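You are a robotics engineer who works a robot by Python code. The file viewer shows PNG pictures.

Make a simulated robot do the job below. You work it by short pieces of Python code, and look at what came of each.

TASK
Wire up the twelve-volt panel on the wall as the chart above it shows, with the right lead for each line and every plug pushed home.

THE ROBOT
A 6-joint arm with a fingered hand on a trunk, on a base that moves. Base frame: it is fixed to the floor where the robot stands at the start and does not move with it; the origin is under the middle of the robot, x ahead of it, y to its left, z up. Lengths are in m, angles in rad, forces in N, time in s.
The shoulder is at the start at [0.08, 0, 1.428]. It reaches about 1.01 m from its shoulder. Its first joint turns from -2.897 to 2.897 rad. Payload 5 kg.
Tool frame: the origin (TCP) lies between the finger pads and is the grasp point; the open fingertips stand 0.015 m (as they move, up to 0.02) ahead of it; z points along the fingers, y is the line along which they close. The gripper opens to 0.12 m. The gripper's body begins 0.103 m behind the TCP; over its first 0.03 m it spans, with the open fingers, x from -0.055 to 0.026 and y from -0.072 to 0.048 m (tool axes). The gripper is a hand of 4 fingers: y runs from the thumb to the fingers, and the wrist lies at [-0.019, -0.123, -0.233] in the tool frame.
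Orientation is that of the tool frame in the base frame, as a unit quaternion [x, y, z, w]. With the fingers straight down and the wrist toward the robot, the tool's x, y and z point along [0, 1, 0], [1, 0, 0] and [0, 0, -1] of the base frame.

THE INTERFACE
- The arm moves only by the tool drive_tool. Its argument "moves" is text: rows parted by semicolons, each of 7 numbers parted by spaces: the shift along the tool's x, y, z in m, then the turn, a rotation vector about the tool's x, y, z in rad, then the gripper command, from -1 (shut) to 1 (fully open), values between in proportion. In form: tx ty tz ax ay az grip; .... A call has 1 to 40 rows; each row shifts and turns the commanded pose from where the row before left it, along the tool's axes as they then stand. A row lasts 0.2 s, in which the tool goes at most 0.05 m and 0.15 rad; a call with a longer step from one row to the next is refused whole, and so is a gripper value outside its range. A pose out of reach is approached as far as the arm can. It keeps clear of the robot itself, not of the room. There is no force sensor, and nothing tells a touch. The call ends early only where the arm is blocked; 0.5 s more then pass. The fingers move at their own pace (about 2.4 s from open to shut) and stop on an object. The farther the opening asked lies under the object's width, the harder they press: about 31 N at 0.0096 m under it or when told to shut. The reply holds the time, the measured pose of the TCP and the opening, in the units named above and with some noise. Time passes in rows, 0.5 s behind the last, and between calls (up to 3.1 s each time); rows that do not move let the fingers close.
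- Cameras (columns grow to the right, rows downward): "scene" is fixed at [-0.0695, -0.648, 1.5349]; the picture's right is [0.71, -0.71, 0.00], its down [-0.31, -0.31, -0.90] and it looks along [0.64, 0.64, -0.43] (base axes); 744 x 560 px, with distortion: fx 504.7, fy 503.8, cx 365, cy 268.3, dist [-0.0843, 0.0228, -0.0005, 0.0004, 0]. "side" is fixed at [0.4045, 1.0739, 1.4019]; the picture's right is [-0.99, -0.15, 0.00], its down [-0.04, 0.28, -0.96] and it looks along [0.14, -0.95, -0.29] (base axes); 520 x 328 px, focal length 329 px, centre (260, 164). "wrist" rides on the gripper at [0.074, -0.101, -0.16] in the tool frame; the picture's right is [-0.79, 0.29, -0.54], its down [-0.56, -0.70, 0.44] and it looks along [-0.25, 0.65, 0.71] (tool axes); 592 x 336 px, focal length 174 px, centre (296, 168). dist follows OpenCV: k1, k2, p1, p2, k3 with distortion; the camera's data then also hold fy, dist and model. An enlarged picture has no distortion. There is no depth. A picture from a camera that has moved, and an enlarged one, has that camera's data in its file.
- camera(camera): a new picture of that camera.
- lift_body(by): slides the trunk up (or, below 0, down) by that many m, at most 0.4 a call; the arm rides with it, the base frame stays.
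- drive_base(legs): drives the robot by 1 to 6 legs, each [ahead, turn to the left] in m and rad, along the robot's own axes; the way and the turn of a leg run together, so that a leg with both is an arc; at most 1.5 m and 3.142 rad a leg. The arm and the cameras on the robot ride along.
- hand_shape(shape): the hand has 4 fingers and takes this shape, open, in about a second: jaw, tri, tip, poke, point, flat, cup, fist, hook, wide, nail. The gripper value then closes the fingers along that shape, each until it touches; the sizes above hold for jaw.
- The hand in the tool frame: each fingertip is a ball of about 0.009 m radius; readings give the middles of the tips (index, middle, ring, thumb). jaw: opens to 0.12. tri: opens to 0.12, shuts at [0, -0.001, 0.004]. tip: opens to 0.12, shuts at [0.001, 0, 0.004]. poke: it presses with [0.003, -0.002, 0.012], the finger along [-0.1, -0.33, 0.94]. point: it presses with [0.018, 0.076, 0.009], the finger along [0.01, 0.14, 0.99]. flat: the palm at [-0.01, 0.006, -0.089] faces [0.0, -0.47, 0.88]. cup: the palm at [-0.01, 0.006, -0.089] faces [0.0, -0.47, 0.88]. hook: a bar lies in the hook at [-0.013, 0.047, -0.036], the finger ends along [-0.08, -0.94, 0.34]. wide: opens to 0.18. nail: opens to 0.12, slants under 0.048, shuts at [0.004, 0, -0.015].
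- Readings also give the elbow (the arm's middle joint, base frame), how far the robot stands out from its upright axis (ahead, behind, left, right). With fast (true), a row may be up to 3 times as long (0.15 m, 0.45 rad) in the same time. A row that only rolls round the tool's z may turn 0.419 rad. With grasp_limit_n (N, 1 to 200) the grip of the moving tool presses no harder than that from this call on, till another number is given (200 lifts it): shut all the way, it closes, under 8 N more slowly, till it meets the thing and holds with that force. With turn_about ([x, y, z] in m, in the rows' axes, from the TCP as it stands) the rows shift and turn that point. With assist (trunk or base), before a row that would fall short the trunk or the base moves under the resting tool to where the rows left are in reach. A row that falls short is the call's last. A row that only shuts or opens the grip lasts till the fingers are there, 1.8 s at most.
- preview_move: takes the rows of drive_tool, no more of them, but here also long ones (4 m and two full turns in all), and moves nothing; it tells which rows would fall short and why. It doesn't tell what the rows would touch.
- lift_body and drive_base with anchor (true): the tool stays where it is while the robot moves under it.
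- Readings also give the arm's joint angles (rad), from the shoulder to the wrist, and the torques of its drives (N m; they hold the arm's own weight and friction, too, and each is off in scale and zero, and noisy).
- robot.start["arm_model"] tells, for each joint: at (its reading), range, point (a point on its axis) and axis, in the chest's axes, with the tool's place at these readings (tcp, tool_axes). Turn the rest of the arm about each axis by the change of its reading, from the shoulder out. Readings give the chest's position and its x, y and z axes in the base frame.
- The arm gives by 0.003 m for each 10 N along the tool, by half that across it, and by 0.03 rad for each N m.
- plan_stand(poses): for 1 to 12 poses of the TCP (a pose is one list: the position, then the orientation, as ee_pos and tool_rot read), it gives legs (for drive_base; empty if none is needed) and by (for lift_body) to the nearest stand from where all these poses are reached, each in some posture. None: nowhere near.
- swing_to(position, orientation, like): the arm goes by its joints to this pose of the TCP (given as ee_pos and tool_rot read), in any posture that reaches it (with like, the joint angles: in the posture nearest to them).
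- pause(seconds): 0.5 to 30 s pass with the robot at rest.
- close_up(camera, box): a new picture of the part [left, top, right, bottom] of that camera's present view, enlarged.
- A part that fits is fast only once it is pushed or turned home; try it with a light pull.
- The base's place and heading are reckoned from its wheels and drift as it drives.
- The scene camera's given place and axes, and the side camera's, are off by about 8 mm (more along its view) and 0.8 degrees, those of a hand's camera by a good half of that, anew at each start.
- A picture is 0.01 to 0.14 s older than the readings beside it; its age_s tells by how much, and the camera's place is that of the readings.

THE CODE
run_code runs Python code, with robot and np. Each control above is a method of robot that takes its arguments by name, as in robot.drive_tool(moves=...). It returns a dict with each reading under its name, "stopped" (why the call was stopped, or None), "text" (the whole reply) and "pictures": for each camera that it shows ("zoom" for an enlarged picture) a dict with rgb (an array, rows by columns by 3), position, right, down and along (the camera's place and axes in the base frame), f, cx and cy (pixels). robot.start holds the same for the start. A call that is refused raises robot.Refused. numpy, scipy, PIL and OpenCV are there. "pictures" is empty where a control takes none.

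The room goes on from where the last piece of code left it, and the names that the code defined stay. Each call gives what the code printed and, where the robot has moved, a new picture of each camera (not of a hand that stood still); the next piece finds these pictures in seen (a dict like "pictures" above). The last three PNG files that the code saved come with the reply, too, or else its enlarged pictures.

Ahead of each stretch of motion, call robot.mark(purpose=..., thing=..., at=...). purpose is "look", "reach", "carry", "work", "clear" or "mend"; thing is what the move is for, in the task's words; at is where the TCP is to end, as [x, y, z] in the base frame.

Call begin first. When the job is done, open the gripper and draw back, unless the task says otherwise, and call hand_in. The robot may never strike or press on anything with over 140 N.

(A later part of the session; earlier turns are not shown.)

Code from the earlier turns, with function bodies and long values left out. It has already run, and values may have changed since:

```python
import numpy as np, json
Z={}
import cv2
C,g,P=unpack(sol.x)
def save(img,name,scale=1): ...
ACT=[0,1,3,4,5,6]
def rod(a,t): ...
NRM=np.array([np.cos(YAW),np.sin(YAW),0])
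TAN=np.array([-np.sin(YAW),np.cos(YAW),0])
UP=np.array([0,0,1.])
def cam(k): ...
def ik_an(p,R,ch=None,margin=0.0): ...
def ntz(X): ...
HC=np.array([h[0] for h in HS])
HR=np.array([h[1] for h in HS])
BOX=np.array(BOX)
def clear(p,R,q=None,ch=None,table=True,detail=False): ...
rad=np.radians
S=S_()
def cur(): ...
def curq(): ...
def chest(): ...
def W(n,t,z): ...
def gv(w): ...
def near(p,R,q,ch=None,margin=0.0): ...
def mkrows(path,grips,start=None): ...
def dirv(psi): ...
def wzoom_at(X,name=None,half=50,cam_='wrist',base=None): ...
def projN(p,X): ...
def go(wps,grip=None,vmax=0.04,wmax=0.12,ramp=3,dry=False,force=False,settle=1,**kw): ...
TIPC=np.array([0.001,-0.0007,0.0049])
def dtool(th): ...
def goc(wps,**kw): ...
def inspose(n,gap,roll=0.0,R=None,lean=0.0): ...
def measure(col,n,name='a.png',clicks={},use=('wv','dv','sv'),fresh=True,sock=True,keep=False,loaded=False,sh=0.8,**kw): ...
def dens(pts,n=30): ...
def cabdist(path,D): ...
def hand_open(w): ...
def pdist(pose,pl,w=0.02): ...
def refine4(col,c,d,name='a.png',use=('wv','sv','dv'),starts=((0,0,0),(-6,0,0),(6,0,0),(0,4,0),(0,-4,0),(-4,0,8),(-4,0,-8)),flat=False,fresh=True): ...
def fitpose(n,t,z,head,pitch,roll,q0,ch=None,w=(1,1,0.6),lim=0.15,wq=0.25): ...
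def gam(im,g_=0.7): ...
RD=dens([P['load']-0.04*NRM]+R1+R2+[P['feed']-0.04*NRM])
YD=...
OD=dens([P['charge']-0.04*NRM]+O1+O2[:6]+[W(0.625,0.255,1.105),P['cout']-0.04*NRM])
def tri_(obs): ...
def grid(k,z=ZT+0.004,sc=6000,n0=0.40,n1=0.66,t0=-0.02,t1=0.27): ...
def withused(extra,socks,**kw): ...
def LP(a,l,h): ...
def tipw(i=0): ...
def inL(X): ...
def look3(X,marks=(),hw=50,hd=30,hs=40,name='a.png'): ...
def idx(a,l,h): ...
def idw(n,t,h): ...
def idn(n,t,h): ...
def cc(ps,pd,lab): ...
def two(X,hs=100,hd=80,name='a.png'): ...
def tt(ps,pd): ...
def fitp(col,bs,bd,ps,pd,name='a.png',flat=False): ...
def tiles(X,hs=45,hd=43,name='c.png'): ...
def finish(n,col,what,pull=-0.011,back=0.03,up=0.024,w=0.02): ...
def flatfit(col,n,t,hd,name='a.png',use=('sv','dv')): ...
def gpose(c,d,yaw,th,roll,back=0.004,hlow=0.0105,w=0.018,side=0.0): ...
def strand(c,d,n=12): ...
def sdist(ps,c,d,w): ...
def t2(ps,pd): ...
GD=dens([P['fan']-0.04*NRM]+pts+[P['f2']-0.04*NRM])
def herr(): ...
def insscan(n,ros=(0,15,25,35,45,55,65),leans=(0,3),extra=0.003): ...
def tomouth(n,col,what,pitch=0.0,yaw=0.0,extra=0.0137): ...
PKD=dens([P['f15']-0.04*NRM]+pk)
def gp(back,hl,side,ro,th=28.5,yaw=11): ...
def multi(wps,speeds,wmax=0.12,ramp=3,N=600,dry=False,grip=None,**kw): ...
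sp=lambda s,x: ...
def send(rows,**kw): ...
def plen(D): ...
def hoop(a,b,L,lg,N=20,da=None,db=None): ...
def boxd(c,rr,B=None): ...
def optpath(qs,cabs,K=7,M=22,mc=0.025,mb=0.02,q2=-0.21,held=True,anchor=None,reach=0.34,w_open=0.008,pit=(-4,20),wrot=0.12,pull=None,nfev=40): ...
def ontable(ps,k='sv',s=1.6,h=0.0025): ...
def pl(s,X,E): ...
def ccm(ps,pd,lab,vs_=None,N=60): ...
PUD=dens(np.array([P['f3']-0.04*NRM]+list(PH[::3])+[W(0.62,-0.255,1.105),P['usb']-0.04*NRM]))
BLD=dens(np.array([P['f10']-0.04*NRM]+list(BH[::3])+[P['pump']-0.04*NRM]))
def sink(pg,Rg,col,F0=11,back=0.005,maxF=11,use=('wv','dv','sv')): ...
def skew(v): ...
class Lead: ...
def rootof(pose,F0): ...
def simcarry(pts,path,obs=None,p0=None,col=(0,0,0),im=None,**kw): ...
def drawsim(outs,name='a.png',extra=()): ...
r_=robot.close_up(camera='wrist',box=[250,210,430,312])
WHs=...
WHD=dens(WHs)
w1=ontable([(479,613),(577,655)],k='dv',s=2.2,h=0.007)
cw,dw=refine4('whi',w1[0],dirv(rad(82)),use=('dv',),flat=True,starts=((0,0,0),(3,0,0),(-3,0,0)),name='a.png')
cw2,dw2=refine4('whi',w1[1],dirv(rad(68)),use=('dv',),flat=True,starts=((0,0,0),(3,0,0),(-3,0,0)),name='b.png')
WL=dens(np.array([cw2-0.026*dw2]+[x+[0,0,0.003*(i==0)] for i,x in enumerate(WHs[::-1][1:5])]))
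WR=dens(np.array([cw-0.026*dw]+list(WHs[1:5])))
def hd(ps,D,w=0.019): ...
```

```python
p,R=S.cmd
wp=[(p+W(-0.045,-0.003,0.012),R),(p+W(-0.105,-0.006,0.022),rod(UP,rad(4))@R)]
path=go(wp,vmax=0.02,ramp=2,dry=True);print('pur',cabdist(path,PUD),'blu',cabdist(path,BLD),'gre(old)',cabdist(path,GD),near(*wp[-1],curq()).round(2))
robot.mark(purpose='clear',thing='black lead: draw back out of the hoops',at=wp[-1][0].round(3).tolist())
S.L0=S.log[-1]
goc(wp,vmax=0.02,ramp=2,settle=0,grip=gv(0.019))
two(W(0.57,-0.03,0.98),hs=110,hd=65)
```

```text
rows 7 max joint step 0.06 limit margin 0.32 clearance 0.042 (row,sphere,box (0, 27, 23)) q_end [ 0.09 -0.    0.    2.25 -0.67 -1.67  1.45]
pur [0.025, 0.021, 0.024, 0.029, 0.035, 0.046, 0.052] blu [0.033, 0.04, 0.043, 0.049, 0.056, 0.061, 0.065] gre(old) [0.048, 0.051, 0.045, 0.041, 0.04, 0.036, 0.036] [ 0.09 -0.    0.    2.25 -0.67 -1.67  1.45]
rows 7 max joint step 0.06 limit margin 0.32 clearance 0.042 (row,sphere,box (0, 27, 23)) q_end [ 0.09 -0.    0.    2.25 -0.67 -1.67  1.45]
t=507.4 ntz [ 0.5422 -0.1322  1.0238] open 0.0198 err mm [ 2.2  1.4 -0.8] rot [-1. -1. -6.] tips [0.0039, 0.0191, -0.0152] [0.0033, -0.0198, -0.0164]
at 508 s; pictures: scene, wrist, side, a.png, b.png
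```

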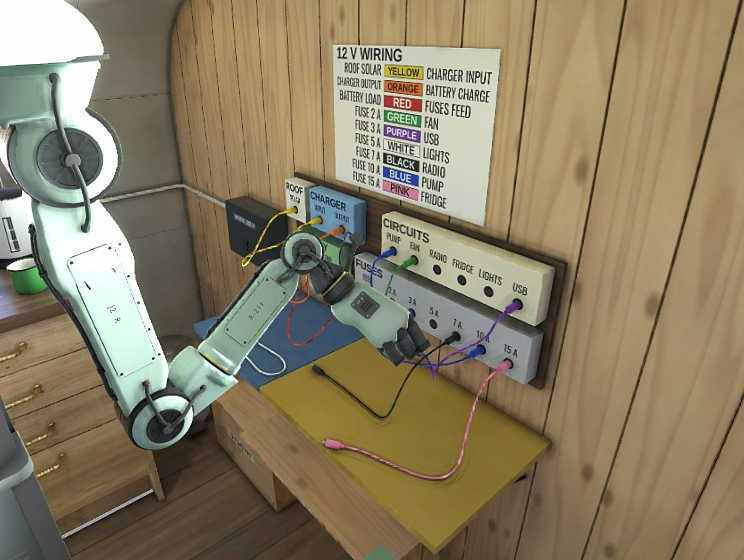

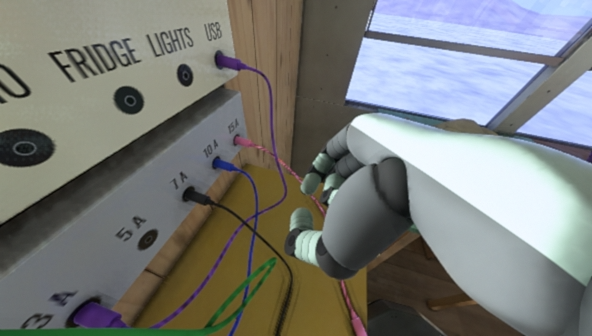

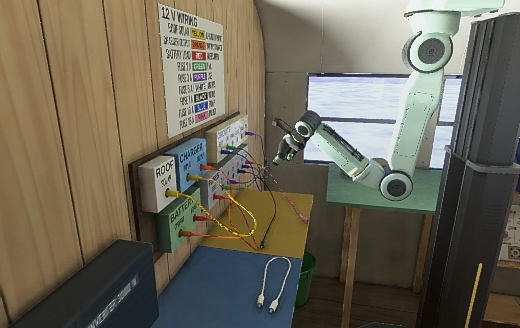

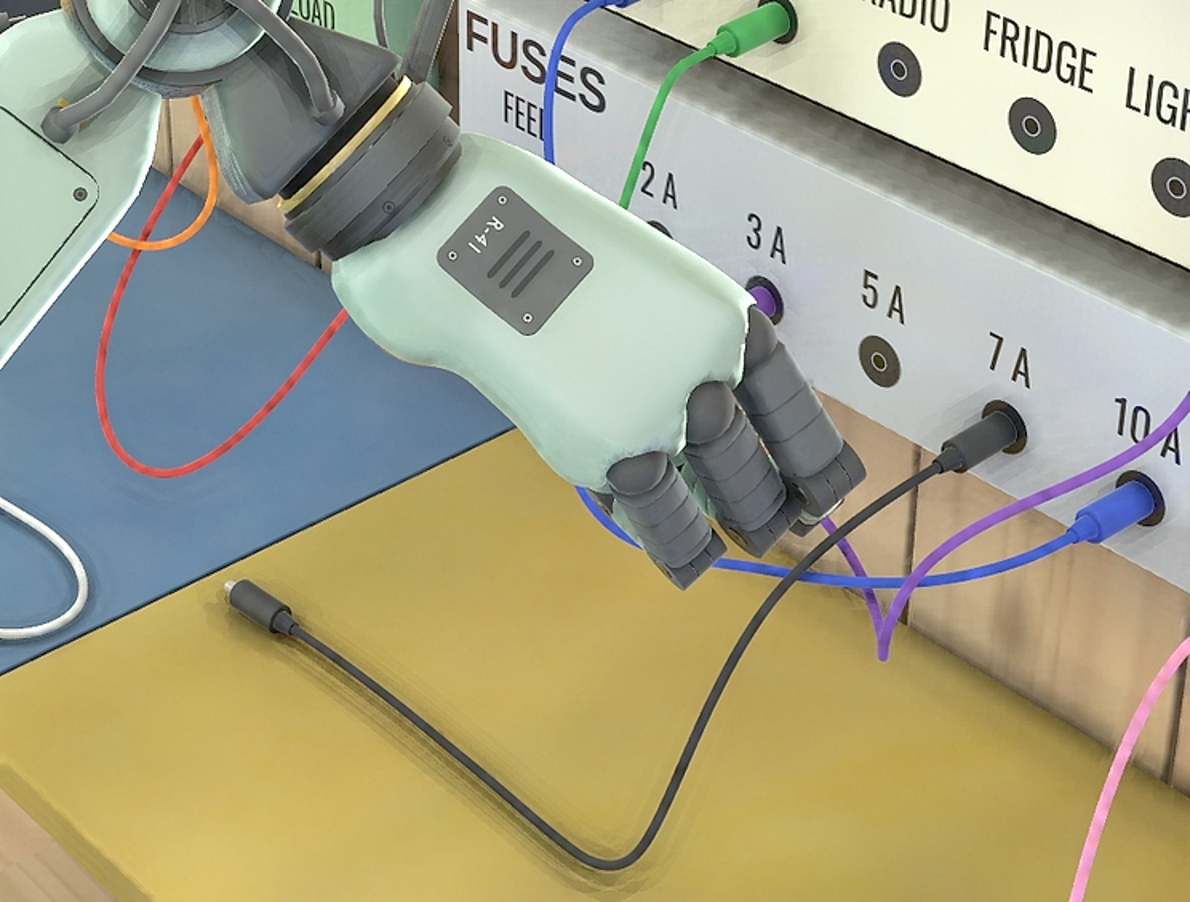

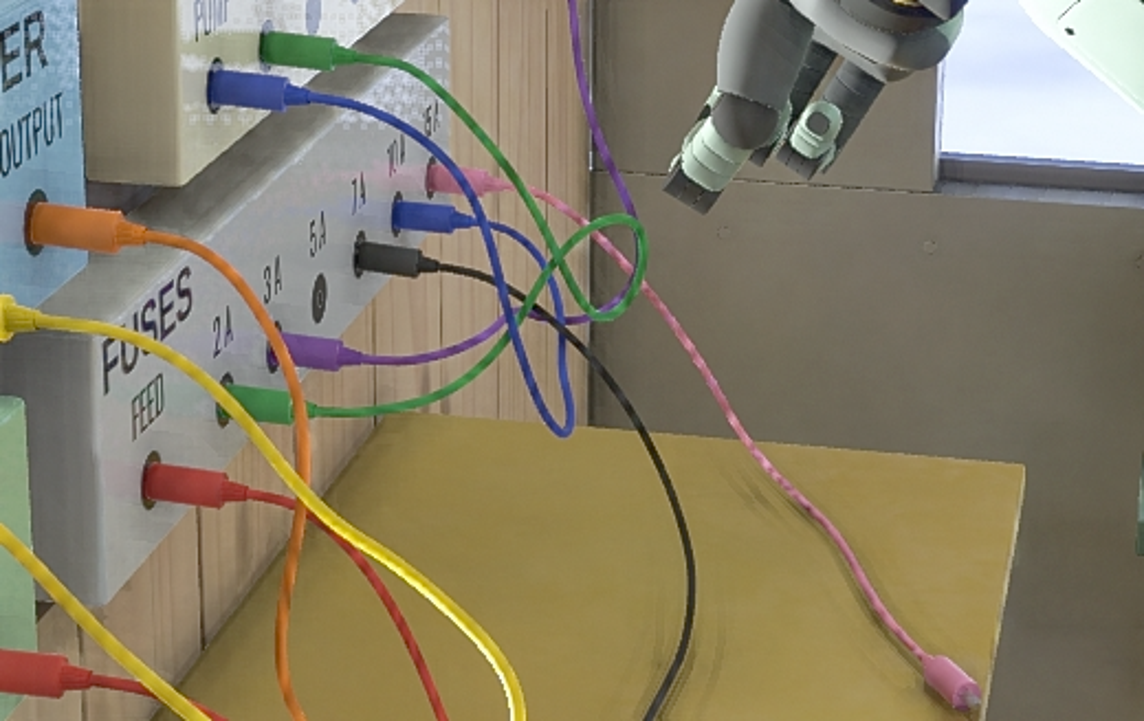

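```python
vs=[cam('sv'),cam('dv')]
BK1=cc([(935,467),(870,510),(800,570),(750,630),(710,710),(675,790),(645,845),(610,865)],[(440,266),(480,276),(530,304),(580,345),(625,400),(660,465),(685,540),(692,600),(682,655),(650,720)],'bla')
BK2=ontable([(560,842),(480,775),(400,708),(330,653),(295,630)]);print([ntz(x).round(3).tolist() for x in BK2])
BKD=dens(np.array([P['f7']-0.04*NRM]+BK1[1:]+list(BK2)))
ck2,dk2=flatfit('bla',*ntz(ontable([(258,606)],h=0.007)[0])[:2],92,name='c.png')
GD2=np.vstack([GD,GD+W(0,-0.015,0)])
S.th=rad(31);S.dt=dtool(S.th);S.ct=TIPC+0.005*S.dt+0.005*np.array([-np.sin(S.th),0,np.cos(S.th)])
pg,Rg=gpose(cw,dw,15,31,5,back=0.005,hlow=0.0098,w=0.019,side=-0.002);A=(pg+0.02*UP,Rg);qA=[q for q in ik_an(*A,chest(),0.05) if q[5]<0][0]
q=curq();qs=[q]
for vv in [(0.47,-0.03,1.04,15,0,0),(0.44,0.12,1.0,45,0,0),(0.43,0.27,0.92,80,0,0)]:
    q,_=fitpose(*vv,q);qs.append(q);print(q[ACT].round(2))
CAB=[GD2,RD,OD,YD,PUD,BLD,PKD,BKD]
v=optpath(qs+[qA],CAB,held=False,w_open=0.019,mc=0.03,K=8,M=26)
```

```text
bla [[654, -127, 163, np.float64(0.1)], [623, -123, 155, np.float64(0.4)], [593, -117, 139, np.float64(0.3)], [572, -113, 120, np.float64(0.1)], [554, -111, 92, np.float64(0.3)], [540, -108, 60, np.float64(0.3)], [532, -101, 34, np.float64(0.2)], [530, -85, 15, np.float64(0.1)]]
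[[0.533, -0.052, 0.822], [0.535, -0.001, 0.822], [0.538, 0.053, 0.822], [0.538, 0.102, 0.822], [0.537, 0.125, 0.822]]
at [0.5313 0.1436 0.8265] moved [ 0.  -1.5  0. ] heading 89.1 pitch -0.1 n [93, 71] wrist offs [ 0. -0.]
[-0.32 -0.26  2.42 -0.91 -1.61  1.52]
[-0.59 -0.41  2.42 -0.72 -1.33  1.49]
[-0.54 -0.29  2.16 -0.11 -1.06  0.92]
[ 0.09  0.    2.24 -0.67 -1.67  1.46] [ 0.541 -0.133  1.034] head -4 pitch -1 roll -2 cab 19(22) box 120(35)
[ 0.08 -0.04  2.36 -0.59 -1.72  1.35] [ 0.52  -0.109  1.048] head 2 pitch -2 roll 0 cab 31(37) box 142(35)
[ 0.04 -0.08  2.44 -0.52 -1.74  1.24] [ 0.503 -0.075  1.052] head 11 pitch -4 roll 1 cab 40(36) box 158(27)
[-0.02 -0.12  2.48 -0.47 -1.72  1.13] [ 0.491 -0.033  1.045] head 22 pitch -7 roll 0 cab 32(27) box 165(27)
[-0.11 -0.16  2.48 -0.42 -1.69  1.02] [0.481 0.013 1.033] head 34 pitch -10 roll -0 cab 31(38) box 152(25)
[-0.2  -0.18  2.46 -0.37 -1.65  0.92] [0.473 0.06  1.017] head 46 pitch -13 roll -0 cab 48(25) box 150(25)
[-0.29 -0.19  2.42 -0.32 -1.59  0.82] [0.467 0.109 1.   ] head 58 pitch -15 roll -1 cab 81(25) box 142(25)
[-0.38 -0.18  2.36 -0.27 -1.53  0.72] [0.46  0.158 0.982] head 70 pitch -17 roll -1 cab 98(25) box 138(25)
[-0.46 -0.17  2.29 -0.21 -1.45  0.63] [0.455 0.207 0.962] head 81 pitch -19 roll -1 cab 86(25) box 140(35)
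[-0.52 -0.14  2.19 -0.16 -1.37  0.54] [0.452 0.255 0.942] head 91 pitch -19 roll -2 cab 54(27) box 120(35)
[-0.57 -0.09  2.08 -0.09 -1.28  0.47] [0.451 0.301 0.92 ] head 99 pitch -18 roll -2 cab 38(33) box 98(35)
[-0.59 -0.04  1.95  0.01 -1.19  0.43] [0.455 0.344 0.897] head 104 pitch -15 roll -1 cab 30(30) box 75(35)
[-0.58  0.02  1.78  0.13 -1.09  0.42] [0.464 0.381 0.872] head 106 pitch -9 roll 1 cab 29(16) box 48(35)
[-0.55  0.09  1.59  0.28 -0.99  0.44] [0.479 0.411 0.847] head 104 pitch 0 roll 5 cab 31(14) box 21(35)
at 508 s; pictures: c.png
```

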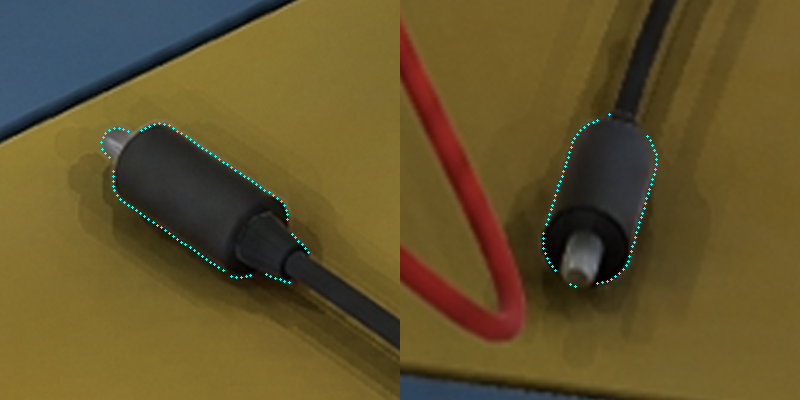

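```python
def preview(path):
    rows=mkrows(path,S.grip,S.cmd);t_=robot.preview_move(moves='; '.join(rows[:40]))['text'];print(t_[:400]);return t_
path=multi(v+[A],lambda s,x:0.034,wmax=0.13,dry=True);t_=preview(path)
```

```text
rows 22 max joint step 0.12 limit margin 0.08 clearance 0.022 (row,sphere,box (21, 30, 6)) q_end [-0.55  0.09  0.    1.59  0.28 -0.99  0.44]
every row is in reach
fingertips at the last pose, as now bent (base frame): [[0.528, 0.378, 0.847], [0.517, 0.34, 0.876], [0.517, 0.316, 0.874], [0.491, 0.367, 0.852]]
at 508 s; pictures: scene, wrist, side
```

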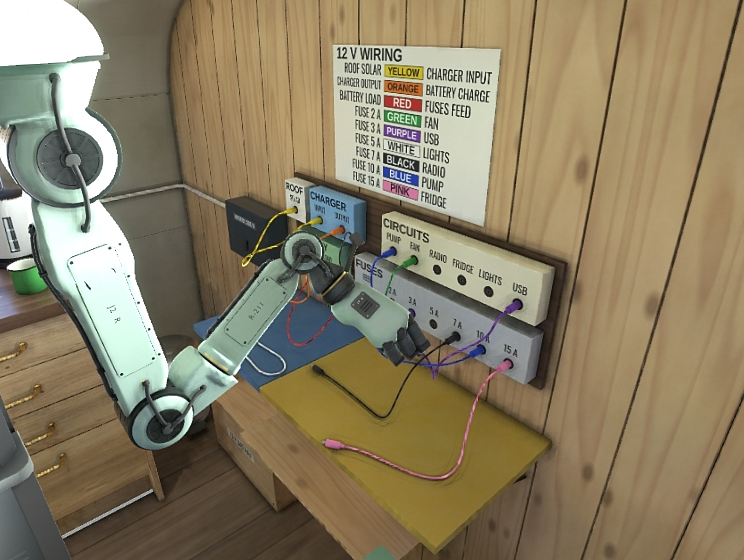

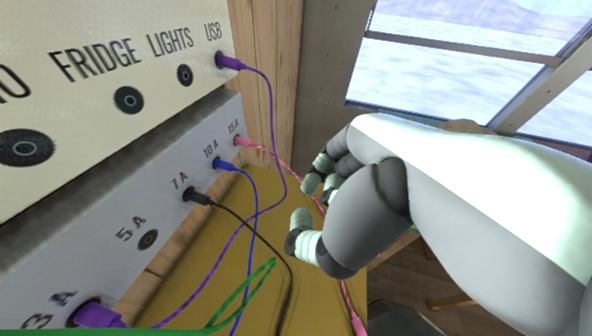

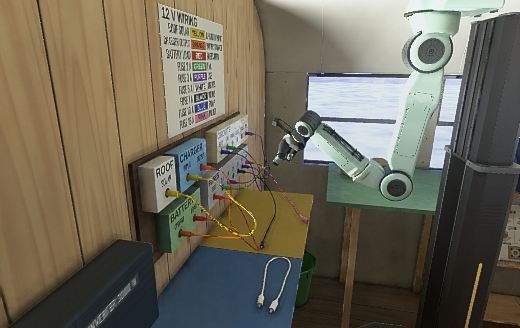

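```python
robot.mark(purpose='reach',thing='white lead: first plug',at=pg.round(3).tolist())
path=multi(v+[A],lambda s,x:0.034,wmax=0.13,grip=gv(0.019))
c1,d1=refine4('whi',cw,dw,use=('wv','dv'),flat=True,starts=((0,0,0),(2,0,0),(-2,0,0),(0,1.5,0),(0,-1.5,0)),name='c.png')
m=(tipw(0)+tipw(3))/2;print('along',(c1-m)@d1*1000,'lat',(c1-m)@np.cross(UP,d1)*1000)
two(W(0.57,-0.05,1.0),hs=95,hd=60);vs=[cam('sv'),cam('dv')]
```

```text
rows 22 max joint step 0.12 limit margin 0.08 clearance 0.022 (row,sphere,box (21, 30, 6)) q_end [-0.55  0.09  0.    1.59  0.28 -0.99  0.44]
t=512.6 ntz [0.4844 0.4096 0.8347] open 0.0198 err mm [ 5.9 -0.5 -1.6] rot [-6.  7. -5.] tips [0.0039, 0.0191, -0.0152] [0.0033, -0.0198, -0.0164]
at [0.4789 0.4104 0.8266] moved [-0.   0.2  0.1] heading 89.2 pitch -0.2 n [65, 85] wrist offs [-1.2 -1.6]
along 5.7496237153801175 lat 7.816110841912961
at 513 s; pictures: scene, wrist, side, c.png, a.png, b.png
```

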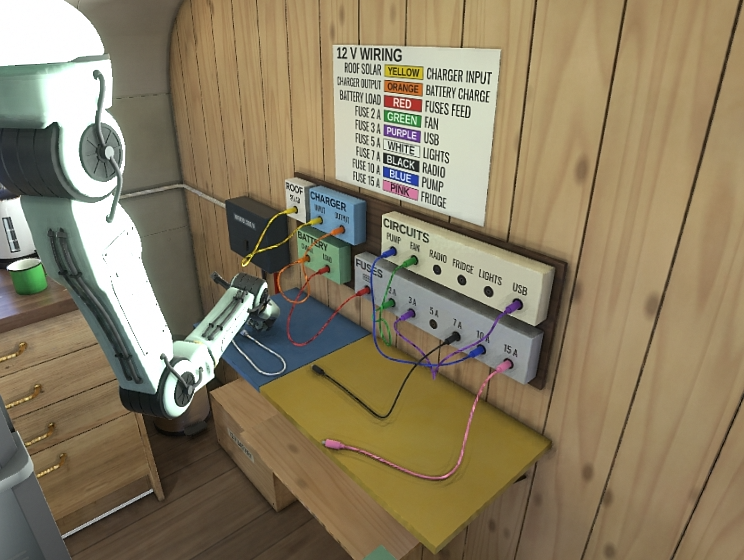

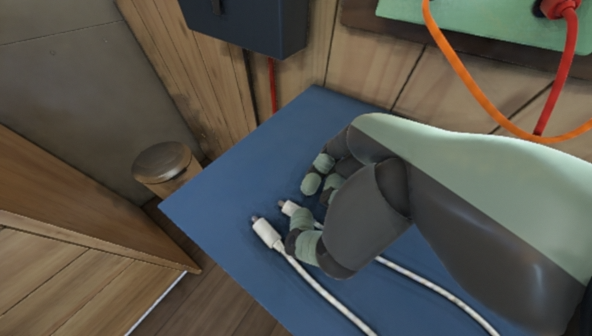

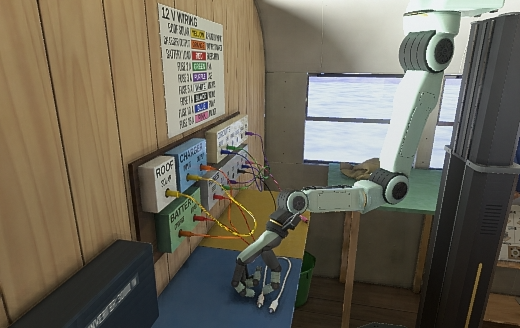

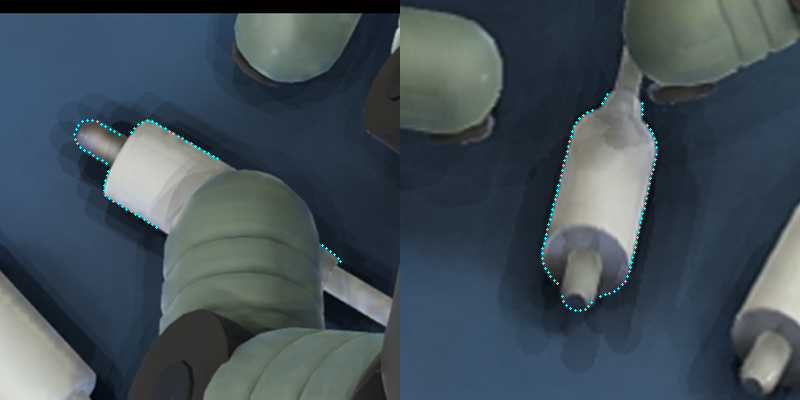

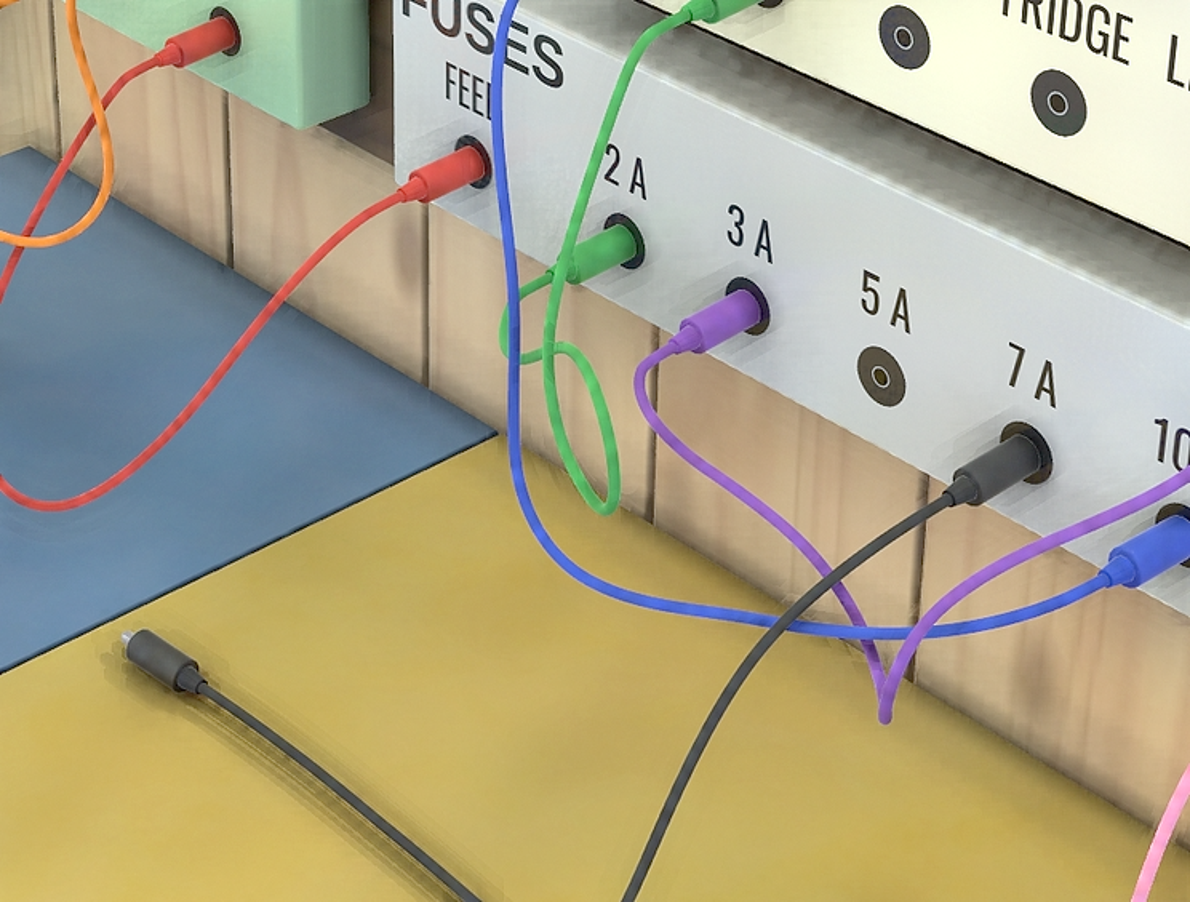

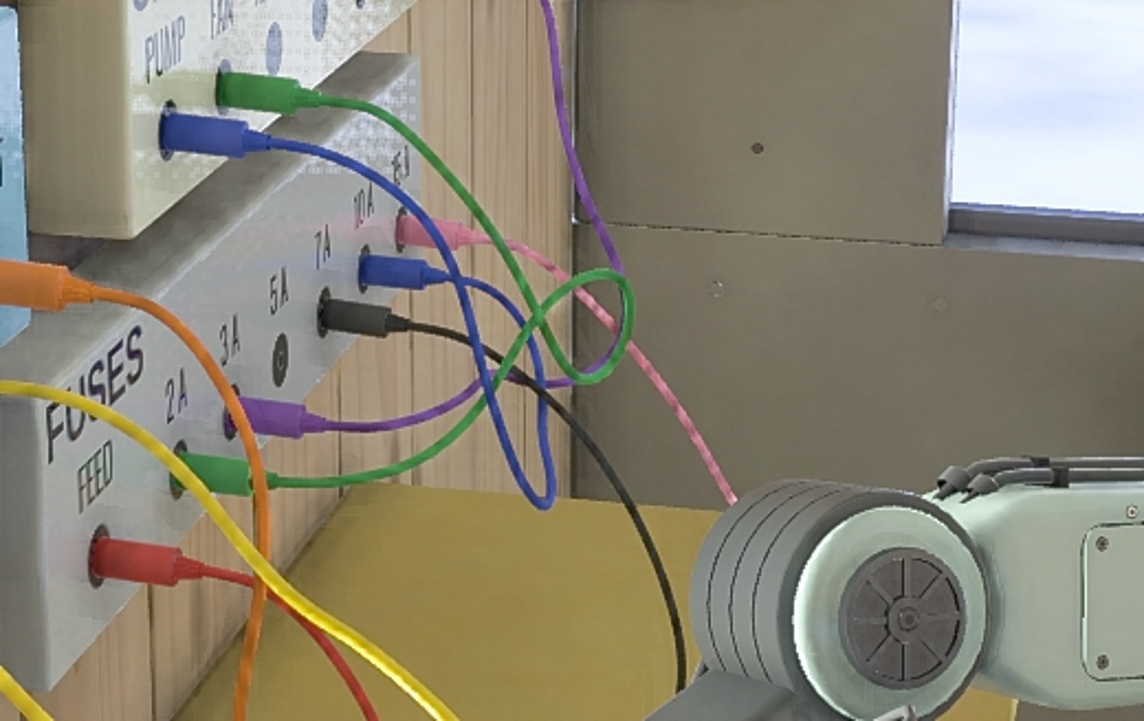

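```python
GH=ccm([(688,14),(655,33),(632,65),(610,130),(585,200),(562,270),(550,340),(552,410),(572,470),(595,503),(608,511),(615,490),(610,430),(590,378),(565,348),(540,353),(518,358),(505,340),(510,308),(530,289),(550,276)],[(322,100),(360,106),(400,128),(445,175),(490,232),(520,285),(545,335),(565,368),(585,380),(608,365),(626,330),(626,290),(610,274),(580,280),(545,308),(515,350),(485,400),(450,440),(400,468),(340,482),(275,482)],'gre')
GD=dens(np.array([P['fan']-0.04*NRM]+list(GH[::2])+[P['f2']-0.04*NRM]))
BH=ccm([(1103,578),(1050,608),(980,627),(900,634),(810,628),(720,613),(640,600),(580,575),(538,530),(516,470),(513,380),(513,290),(503,200),(497,100),(503,30),(512,0)],[(450,277),(480,285),(510,305),(530,340),(541,390),(544,440),(550,485),(544,505),(528,490),(505,440),(485,380),(470,320),(450,260),(420,213),(370,175),(320,152),(290,146)],'blu')
BLD=dens(np.array([P['f10']-0.04*NRM]+list(BH[::3])+[P['pump']-0.04*NRM]))
sv=(S.th,S.dt,S.ct)
for th in (26,29):
    S.th=rad(th);S.dt=dtool(S.th);S.ct=TIPC+0.006*S.dt+0.006*np.array([-np.sin(S.th),0,np.cos(S.th)])
    for ro in (0,5,10,15,20,25,30,40):
        Ts=[inspose('f5',g_,roll=rad(ro)) for g_ in (0.018,0.002,-0.012)]
        print(th,ro,'blue',cabdist(Ts,BLD),'pur',cabdist(Ts,PUD),'gre',cabdist(Ts,GD),'bla',cabdist(Ts,BKD))
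    insscan('f5',ros=(-5,0,5,10,15,20,25,30,40))
S.th,S.dt,S.ct=sv
print({i:BOX[i].round(3).tolist() for i in range(12,len(BOX))})
```

```text
gre len 0.435 maxerr 0.0029 [[655, -3, 1112], [623, -6, 1100], [606, -13, 1078], [589, -16, 1054], [576, -21, 1026], [569, -34, 1003], [555, -68, 995], [553, -75, 1025], [570, -39, 1031], [584, -5, 1009], [602, 22, 988], [627, 54, 983]]
blu len 0.421 maxerr 0.0159 [[654, -191, 985], [621, -177, 976], [604, -147, 965], [593, -107, 952], [581, -69, 945], [575, -26, 947], [580, 0, 975], [588, 9, 1005], [593, 17, 1037], [600, 29, 1067], [614, 46, 1093], [634, 59, 1106]]
26 0 blue [0.023, 0.016, 0.011] pur [0.011, 0.008, 0.014] gre [-0.005, -0.001, -0.007] bla [0.024, 0.021, 0.023]
26 5 blue [0.027, 0.026, 0.022] pur [0.011, 0.007, 0.012] gre [0.001, 0.005, -0.005] bla [0.019, 0.016, 0.018]
26 10 blue [0.032, 0.035, 0.034] pur [0.01, 0.005, 0.011] gre [0.005, 0.01, 0.0] bla [0.015, 0.011, 0.014]
26 15 blue [0.029, 0.033, 0.04] pur [0.007, 0.002, 0.009] gre [0.011, 0.016, 0.008] bla [0.01, 0.007, 0.01]
26 20 blue [0.026, 0.03, 0.038] pur [0.005, -0.001, 0.007] gre [0.016, 0.023, 0.017] bla [0.005, 0.002, 0.006]
26 25 blue [0.023, 0.028, 0.036] pur [0.002, -0.003, 0.006] gre [0.02, 0.029, 0.026] bla [0.0, -0.002, 0.004]
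26 30 blue [0.021, 0.025, 0.034] pur [0.0, -0.006, 0.005] gre [0.023, 0.031, 0.036] bla [-0.004, -0.004, 0.003]
26 40 blue [0.016, 0.021, 0.03] pur [-0.001, -0.008, 0.005] gre [0.028, 0.035, 0.042] bla [-0.004, 0.001, 0.001]
f5 lean 0  | -5: 2(22,20) | 0: 4(3,1) | 5: 4(3,1) | 10: 2(25,22) | 15: -3(25,22) | 20: -8(25,22) | 25: -10(25,22) | 30: -10(25,22) | 40: -8(25,22)
f5 lean 3  | -5: 3(22,20) | 0: 5(22,20) | 5: 5(25,22) | 10: -0(25,22) | 15: -5(25,22) | 20: -10(25,22) | 25: -10(25,22) | 30: -10(25,22) | 40: -6(24,23)
29 0 blue [0.021, 0.016, 0.01] pur [0.009, 0.006, 0.012] gre [-0.005, -0.003, -0.004] bla [0.024, 0.021, 0.022]
29 5 blue [0.026, 0.026, 0.021] pur [0.009, 0.004, 0.01] gre [-0.001, 0.004, -0.003] bla [0.019, 0.016, 0.017]
29 10 blue [0.029, 0.033, 0.032] pur [0.008, 0.002, 0.009] gre [0.004, 0.011, 0.001] bla [0.014, 0.011, 0.013]
29 15 blue [0.026, 0.03, 0.038] pur [0.006, -0.001, 0.007] gre [0.01, 0.017, 0.008] bla [0.01, 0.006, 0.009]
29 20 blue [0.024, 0.028, 0.036] pur [0.003, -0.003, 0.006] gre [0.014, 0.021, 0.016] bla [0.005, 0.002, 0.005]
29 25 blue [0.021, 0.026, 0.034] pur [0.001, -0.006, 0.005] gre [0.016, 0.023, 0.025] bla [0.0, -0.002, 0.003]
29 30 blue [0.019, 0.024, 0.033] pur [-0.001, -0.008, 0.004] gre [0.019, 0.025, 0.032] bla [-0.004, -0.003, 0.002]
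29 40 blue [0.014, 0.02, 0.028] pur [-0.001, -0.006, 0.004] gre [0.023, 0.029, 0.037] bla [-0.004, 0.001, -0.001]
f5 lean 0  | -5: 2(22,20) | 0: 5(22,20) | 5: 6(25,22) | 10: 1(25,22) | 15: -4(25,22) | 20: -8(25,22) | 25: -9(25,22) | 30: -9(25,22) | 40: -7(25,22)
f5 lean 3  | -5: 3(22,20) | 0: 5(22,20) | 5: 4(25,22) | 10: -1(25,22) | 15: -6(25,22) | 20: -9(25,22) | 25: -10(25,22) | 30: -10(25,22) | 40: -7(24,23)
{12: [0.664, 1.0, 0.236, 0.25, 1.106, 1.121], 13: [0.654, 1.0, 0.239, 0.247, 1.108, 1.118], 14: [0.664, 1.0, -0.2, -0.186, 0.976, 0.991], 15: [0.654, 1.0, -0.197, -0.189, 0.978, 0.988], 16: [0.664, 1.0, -0.264, -0.25, 0.976, 0.991], 17: [0.654, 1.0, -0.261, -0.253, 0.978, 0.988], 18: [0.664, 1.0, 0.056, 0.07, 0.977, 0.992], 19: [0.654, 1.0, 0.059, 0.067, 0.979, 0.989], 20: [0.664, 1.0, -0.008, 0.006, 0.977, 0.992], 21: [0.654, 1.0, -0.005, 0.003, 0.979, 0.989], 22: [0.664, 1.0, -0.136, -0.122, 0.976, 0.991], 23: [0.654, 1.0, -0.133, -0.125, 0.978, 0.988], 24: [0.664, 1.0, -0.008, 0.006, 1.106, 1.121], 25: [0.654, 1.0, -0.005, 0.003, 1.108, 1.118], 26: [0.664, 1.0, 0.141, 0.155, 0.977, 0.992], 27: [0.654, 1.0, 0.144, 0.152, 0.979, 0.989], 28: [0.664, 1.0, 0.301, 0.315, 0.976, 0.991], 29: [0.654, 1.0, 0.304, 0.312, 0.978, 0.988], 30: [0.664, 1.0, 0.056, 0.07, 1.106, 1.121], 31: [0.654, 1.0, 0.059, 0.067, 1.108, 1.118], 32: [0.664, 1.0, 0.438, 0.452, 1.106, 1.121], 33: [0.654, 1.0, 0.441, 0.449, 1.108, 1.118], 34: [0.664, 1.0, -0.264, -0.25, 1.106, 1.121], 35: [0.654, 1.0, -0.261, -0.253, 1.108, 1.118]}
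at 513 s; pictures: none, as the robot has not moved
```

```python
off=W(0.0056,-0.0005,0)
S.cmd=(S.cmd[0]+off,rod(UP,-0.006)@S.cmd[1])
pg,Rg=gpose(c1,d1,15,31,5,back=0.005,hlow=0.0098,w=0.019,side=-0.0012)
f=sink(pg,Rg,'whi',use=('wv','dv'))
```

```text
rows 4 max joint step 0.02 limit margin 0.98 clearance 0.002 (row,sphere,box (3, 30, 6)) q_end [-0.55  0.09  0.    1.54  0.29 -0.94  0.42]
t=513.8 ntz [0.4763 0.41   0.8161] open 0.0198 err mm [-1.4  0.  -0.2] rot [-6. -5.  0.] tips [0.0054, 0.0181, -0.0154] [0.0033, -0.0198, -0.0164]
force [ 0.8  1.4 -5.6] tips over axis [4. 7.]
t=515.1 ntz [0.4768 0.4104 0.8158] open 0.0079 tips [0.0049, 0.0113, -0.0152] [0.0027, -0.0151, -0.0173]
force [-1.6  0.8 -4.9] tips over plug axis mm [3.9, 6.8]
others []
dir [-0.328  0.945  0.001] hand err [0.6 0.2 0. ] n [98, 76] sd tip [0.17 0.64 0.59] tip-sock mm None
plug centre from tips mm: along 5.1 side -0.2 below 5.2 tips apart 26.6 tilt 30.5
at 515 s; pictures: scene, wrist, side, a.png
```

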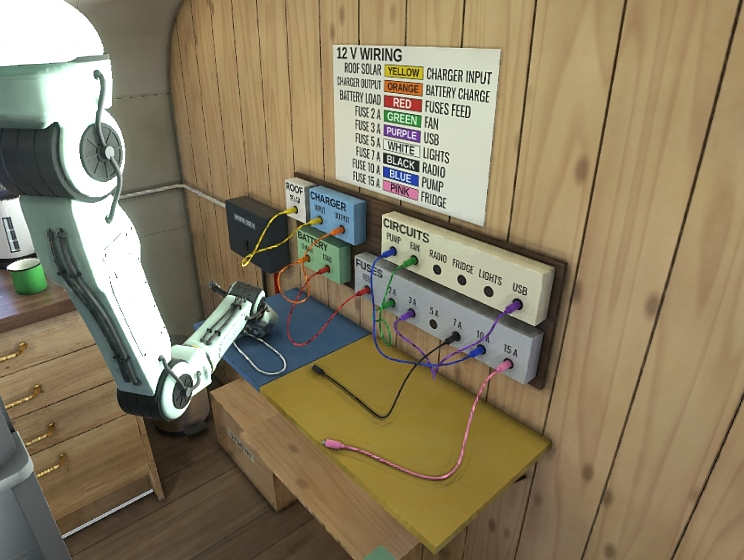

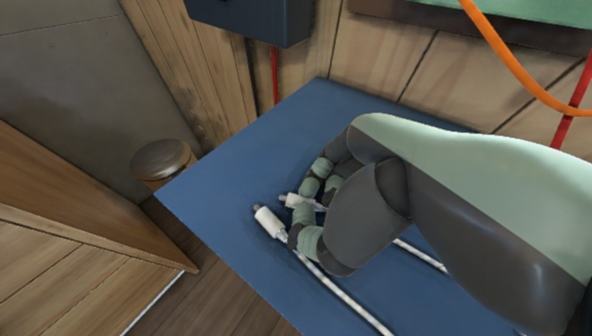

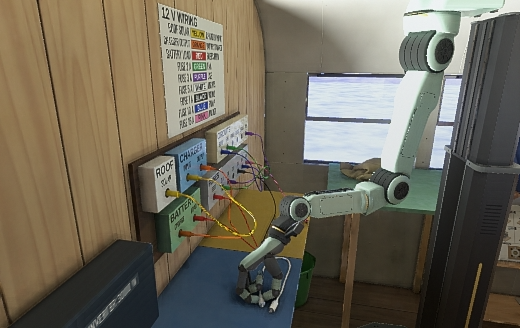

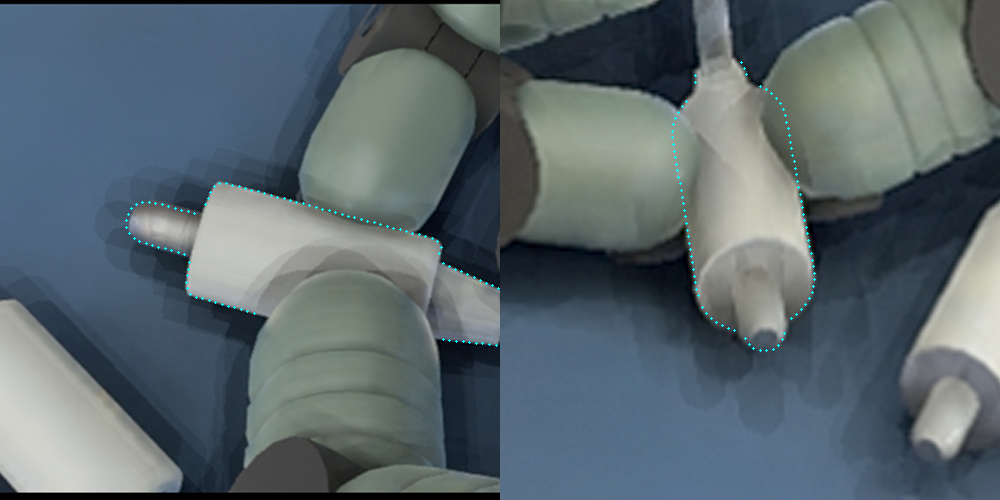

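```python
insscan('f5',ros=(-5,0,3,5,8,10))
CAB=[GD,RD,OD,YD,PUD,BLD,PKD,BKD]
B=inspose('f5',0.016,roll=rad(4),lean=rad(0.5));qB=[q for q in ik_an(*B,chest(),0.05) if q[5]<0][0]
q=curq();qs=[q]
for vv in [(0.455,0.30,0.89,85,3,0),(0.47,0.16,0.94,55,5,0),(0.48,0.02,1.0,25,8,0),(0.52,-0.08,1.06,5,8,0),(0.60,-0.085,1.06,0,5,0)]:
    q,_=fitpose(*vv,q);qs.append(q);print(q[ACT].round(2))
v=optpath(qs+[qB],CAB,mc=0.02,K=10,M=32,pit=(-2,16))
path=multi(v+[B],lambda s,x:0.014,dry=True)
Xc=S.cmd[0]+S.cmd[1]@S.ct;Q_=rod(UP,rad(-16));p0=(Xc+Q_@(S.cmd[0]-Xc),Q_@S.cmd[1])
sa,_=simcarry(WHs[1:],path,obs=[BLD,PUD,GD],p0=p0,mu=0.25);sb,_=simcarry(WHs[1:],path,obs=[BLD,PUD,GD],mu=0.5,p0=p0)
EX=[(BLD,(0,0,255)),(PUD,(150,0,200)),(GD,(0,180,0)),(RD,(255,0,0)),(PKD,(255,130,180)),(BKD,(90,60,0)),(WHD,(150,150,0))]
def drawsim(outs,name='a.png',extra=(),t0=0.1):
    ims=[]
    for out in outs:
        im=np.full((600,760,3),255,np.uint8);f_=lambda X:np.c_[380-(X@TAN-t0)*900,(0.72-X@NRM)*900].astype(np.int32);g_=lambda X:np.c_[380-(X@TAN-t0)*900,600-(X[:,2]-0.7)*400].astype(np.int32)
        cv2.line(im,(0,297),(760,297),(200,160,0),1);cv2.line(im,(0,24),(760,24),(120,120,120),1);cv2.line(im,(0,552),(760,552),(200,160,0),1)
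        for D,c_ in extra: cv2.polylines(im,[f_(D)],False,c_,2)
        for i,X in enumerate(out):
            if i%3==0 or i==len(out)-1:
                k=int(200-200*i/(len(out)-1));cv2.polylines(im,[f_(X)],False,(k,k,k),1+(i==len(out)-1));cv2.circle(im,tuple(f_(X)[-2].tolist()),4,(k,k,k),-1);cv2.polylines(im,[g_(X)],False,(k,k,k),1)
        ims.append(im)
    save(np.hstack(ims),name)
drawsim([sa,sb],extra=EX)
```

```text
f5 lean 0  | -5: 4(22,20) | 0: 5(22,20) | 3: 6(25,22) | 5: 4(25,22) | 8: 1(25,22) | 10: -1(25,22)
f5 lean 3  | -5: 5(22,20) | 0: 6(22,20) | 3: 4(25,22) | 5: 2(25,22) | 8: -1(25,22) | 10: -3(25,22)
[-0.47 -0.21  1.98  0.08 -0.93  0.74]
[-0.32 -0.37  2.24 -0.22 -1.04  1.17]
[-0.14 -0.38  2.41 -0.46 -1.25  1.47]
[ 0.02 -0.15  2.42 -0.59 -1.53  1.49]
[ 0.01  0.1   2.18 -0.64 -1.63  1.52]
[-0.56  0.09  1.54  0.28 -0.93  0.42] [0.477 0.411 0.828] head 105 pitch 0 roll 5 cab 35(14) box 1(45)
[-0.56  0.02  1.72  0.21 -0.99  0.45] [0.467 0.39  0.861] head 104 pitch -2 roll 1 cab 26(15) box 35(45)
[-0.54 -0.05  1.88  0.16 -1.05  0.5 ] [0.462 0.361 0.892] head 101 pitch -2 roll -0 cab 20(16) box 66(45)
[-0.49 -0.1   2.01  0.12 -1.12  0.57] [0.463 0.325 0.919] head 96 pitch -2 roll -0 cab 21(30) box 93(45)
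[-0.43 -0.14  2.12  0.08 -1.2   0.65] [0.468 0.284 0.943] head 88 pitch -2 roll 1 cab 38(38) box 117(45)
[-0.35 -0.16  2.22  0.04 -1.29  0.73] [0.476 0.24  0.965] head 80 pitch -1 roll 2 cab 70(44) box 134(25)
[-0.27 -0.17  2.3  -0.   -1.38  0.81] [0.485 0.194 0.986] head 71 pitch -1 roll 4 cab 75(25) box 115(25)
[-0.19 -0.16  2.36 -0.05 -1.47  0.89] [0.495 0.148 1.006] head 61 pitch -0 roll 5 cab 89(12) box 120(25)
[-0.11 -0.14  2.4  -0.09 -1.54  0.98] [0.506 0.101 1.024] head 51 pitch 0 roll 6 cab 55(25) box 118(25)
[-0.03 -0.1   2.42 -0.14 -1.62  1.07] [0.518 0.056 1.04 ] head 40 pitch 1 roll 8 cab 39(25) box 113(25)
[ 0.04 -0.05  2.42 -0.18 -1.68  1.16] [0.531 0.013 1.053] head 30 pitch 3 roll 9 cab 32(25) box 111(25)
[ 0.1   0.01  2.38 -0.23 -1.72  1.25] [ 0.549 -0.025  1.06 ] head 21 pitch 3 roll 11 cab 20(44) box 96(44)
[ 0.14  0.08  2.31 -0.27 -1.76  1.34] [ 0.57  -0.056  1.059] head 12 pitch 3 roll 13 cab 20(45) box 89(44)
[ 0.15  0.14  2.2  -0.32 -1.77  1.44] [ 0.595 -0.078  1.048] head 5 pitch 2 roll 14 cab 22(22) box 74(44)
[ 0.14  0.2   2.07 -0.38 -1.76  1.53] [ 0.62  -0.09   1.032] head -1 pitch 0 roll 15 cab 19(32) box 49(44)
[ 0.08  0.22  1.96 -0.48 -1.71  1.62] [ 0.64  -0.086  1.01 ] head -4 pitch -1 roll 11 cab 18(19) box 25(27)
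[-0.02  0.21  1.85 -0.63 -1.6   1.7 ] [ 0.653 -0.065  0.984] head -4 pitch 0 roll 4 cab 1(17) box 14(22)
rows 52 max joint step 0.06 limit margin 0.14 clearance 0.006 (row,sphere,box (0, 30, 6)) q_end [-0.02  0.21  0.    1.85 -0.63 -1.6   1.7 ]
at 515 s; pictures: a.png
```

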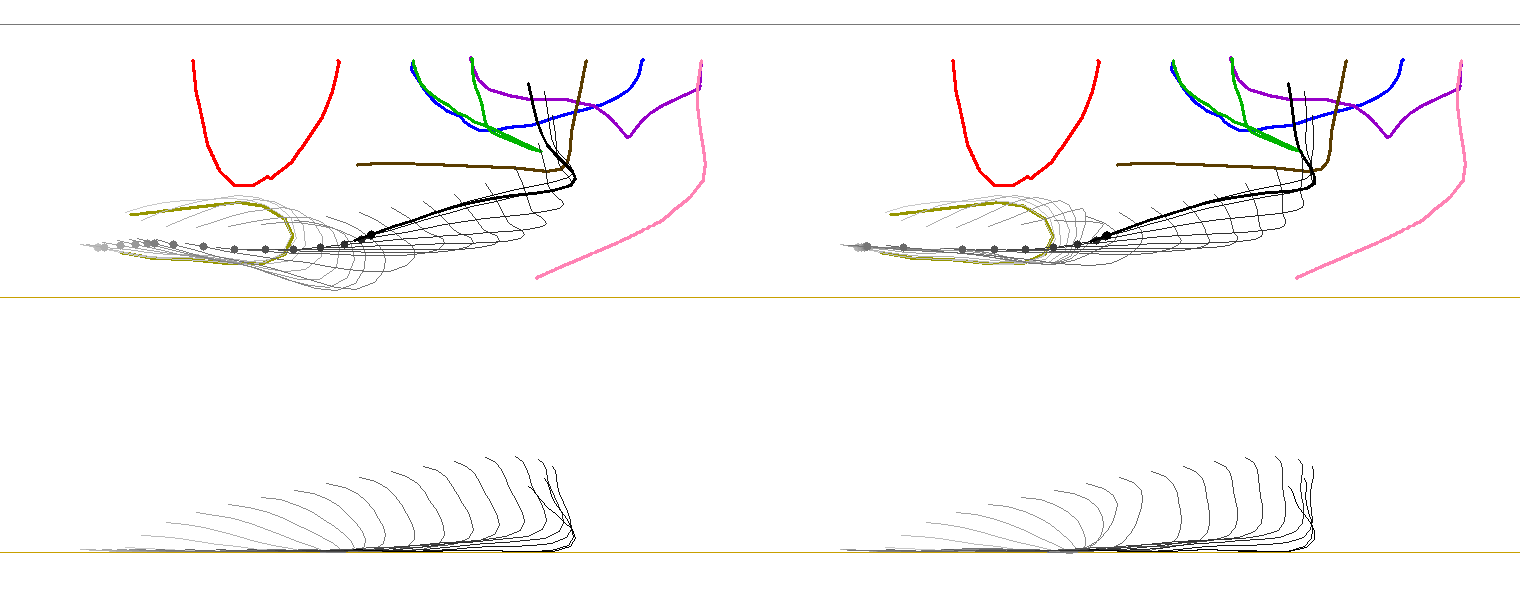

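```python
B=inspose('f5',0.017,roll=rad(3),lean=rad(0.5));B=(B[0]+W(0,0,0.002),B[1])
robot.mark(purpose='carry',thing='white lead: first plug to FUSE 5 A',at=B[0].round(3).tolist())
S.L0=S.log[-1]
v0=[(S.cmd[0]+W(-0.001,-0.003,0.010),S.cmd[1])]
sp=lambda s,x:0.024 if 0.12<s<0.7 else 0.016
path=multi(v0+v+[B],sp,dry=True);assert len(path)<=40
path=multi(v0+v+[B],sp,grasp_limit_n=13)
f=measure('whi','f5')
```

```text
rows 37 max joint step 0.08 limit margin 0.14 clearance 0.007 (row,sphere,box (0, 30, 6)) q_end [-0.03  0.21  0.    1.85 -0.65 -1.6   1.7 ]
rows 37 max joint step 0.08 limit margin 0.14 clearance 0.007 (row,sphere,box (0, 30, 6)) q_end [-0.03  0.21  0.    1.85 -0.65 -1.6   1.7 ]
t=522.9 ntz [ 0.6508 -0.0647  0.9753] open 0.0065 err mm [-1.5  2.  -0.2] rot [-3.  4. -2.] tips [0.0049, 0.0113, -0.0152] [0.004, -0.0153, -0.0164]
landmark f15 [1.3 0.8] [102]
socket in wrist view (array([-3.1,  6.9]), 0.43) others ['fridge', 'f15_p']
dir [ 0.998 -0.063  0.017] hand err [ 0.1 -1.5 -0.1] n [86, 28] sd tip [0.17 0.27 0.25] tip-sock mm [-17.3  -1.6   0. ]
plug centre from tips mm: along 5.6 side 0.3 below 7.1 tips apart 26.6 tilt 29.6
at 523 s; pictures: scene, wrist, side, a.png
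```

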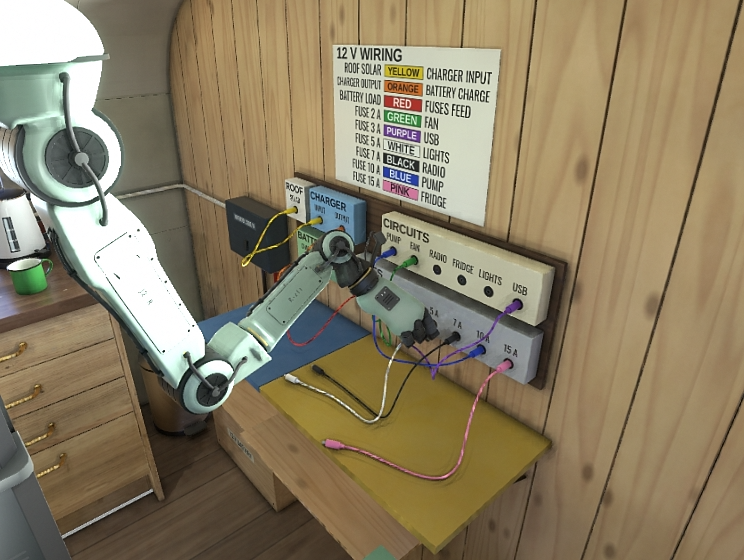

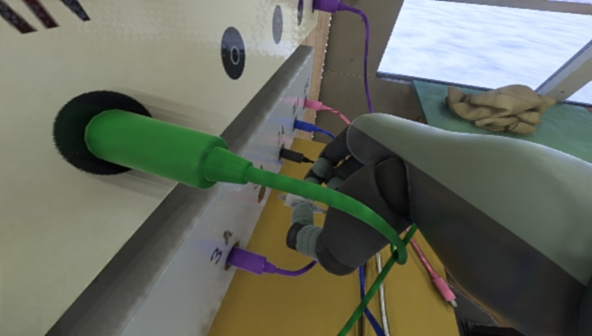

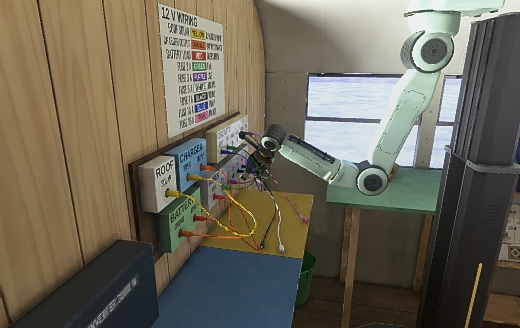

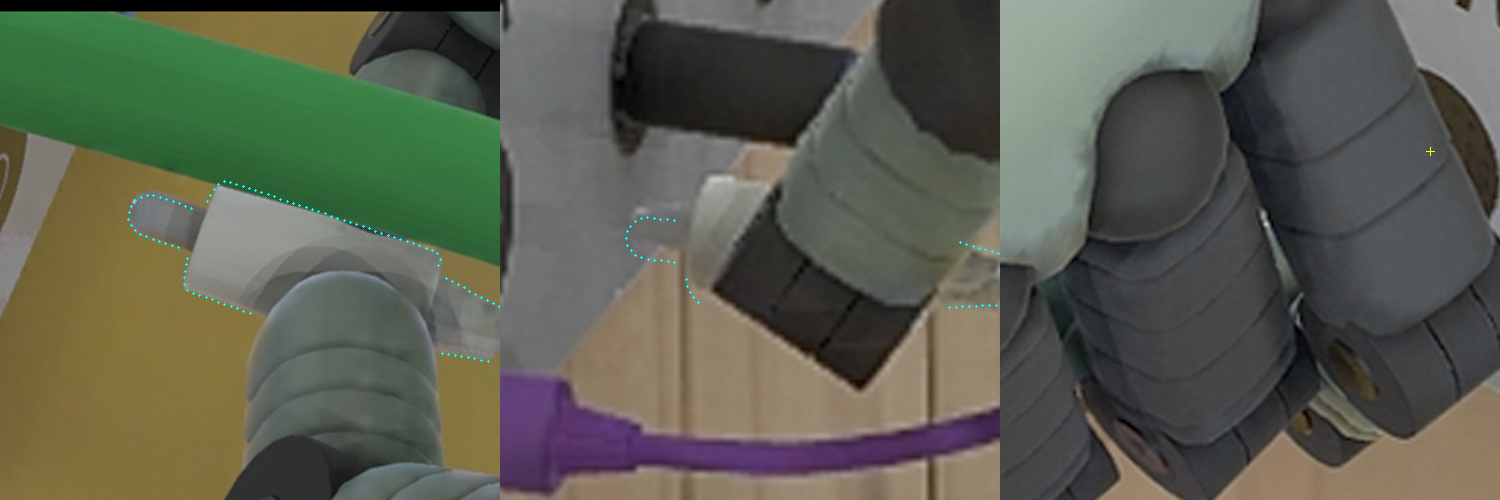

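```python
im=Z['dv']['rgb'];v_=cam('dv');uv=projN(v_,S.f['c']+0.016*S.f['d'])[0];print(uv,im.shape)
x0,y0=int(uv[0]-70),int(uv[1]-45);cr=im[y0:y0+90,x0:x0+120].astype(float);lo,hi=np.percentile(cr,25),np.percentile(cr,99.8)
cr=cv2.resize(np.clip((cr-lo)/(hi-lo),0,1)*255,None,fx=10,fy=10,interpolation=cv2.INTER_CUBIC).clip(0,255).astype(np.uint8);save(cr,'b.png');print(x0,y0)
p,R=cur();
for dn in (0,0.015,0.033):
    c_=p+dn*NRM+HC@R.T;print(dn,(boxd(c_,HR,BOX[[24,25]])*1000).min().round(1),boxd(c_,HR,BOX[[24,25]]).argmin(),(boxd(c_,HR,BOX[[30,31]])*1000).min().round(1))
```

```text
[245.4493 163.4759] (328, 520, 3)
175 118
0 49.6 4 42.6
0.015 39.4 4 37.2
0.033 27.9 5 34.0
at 523 s; pictures: b.png
```

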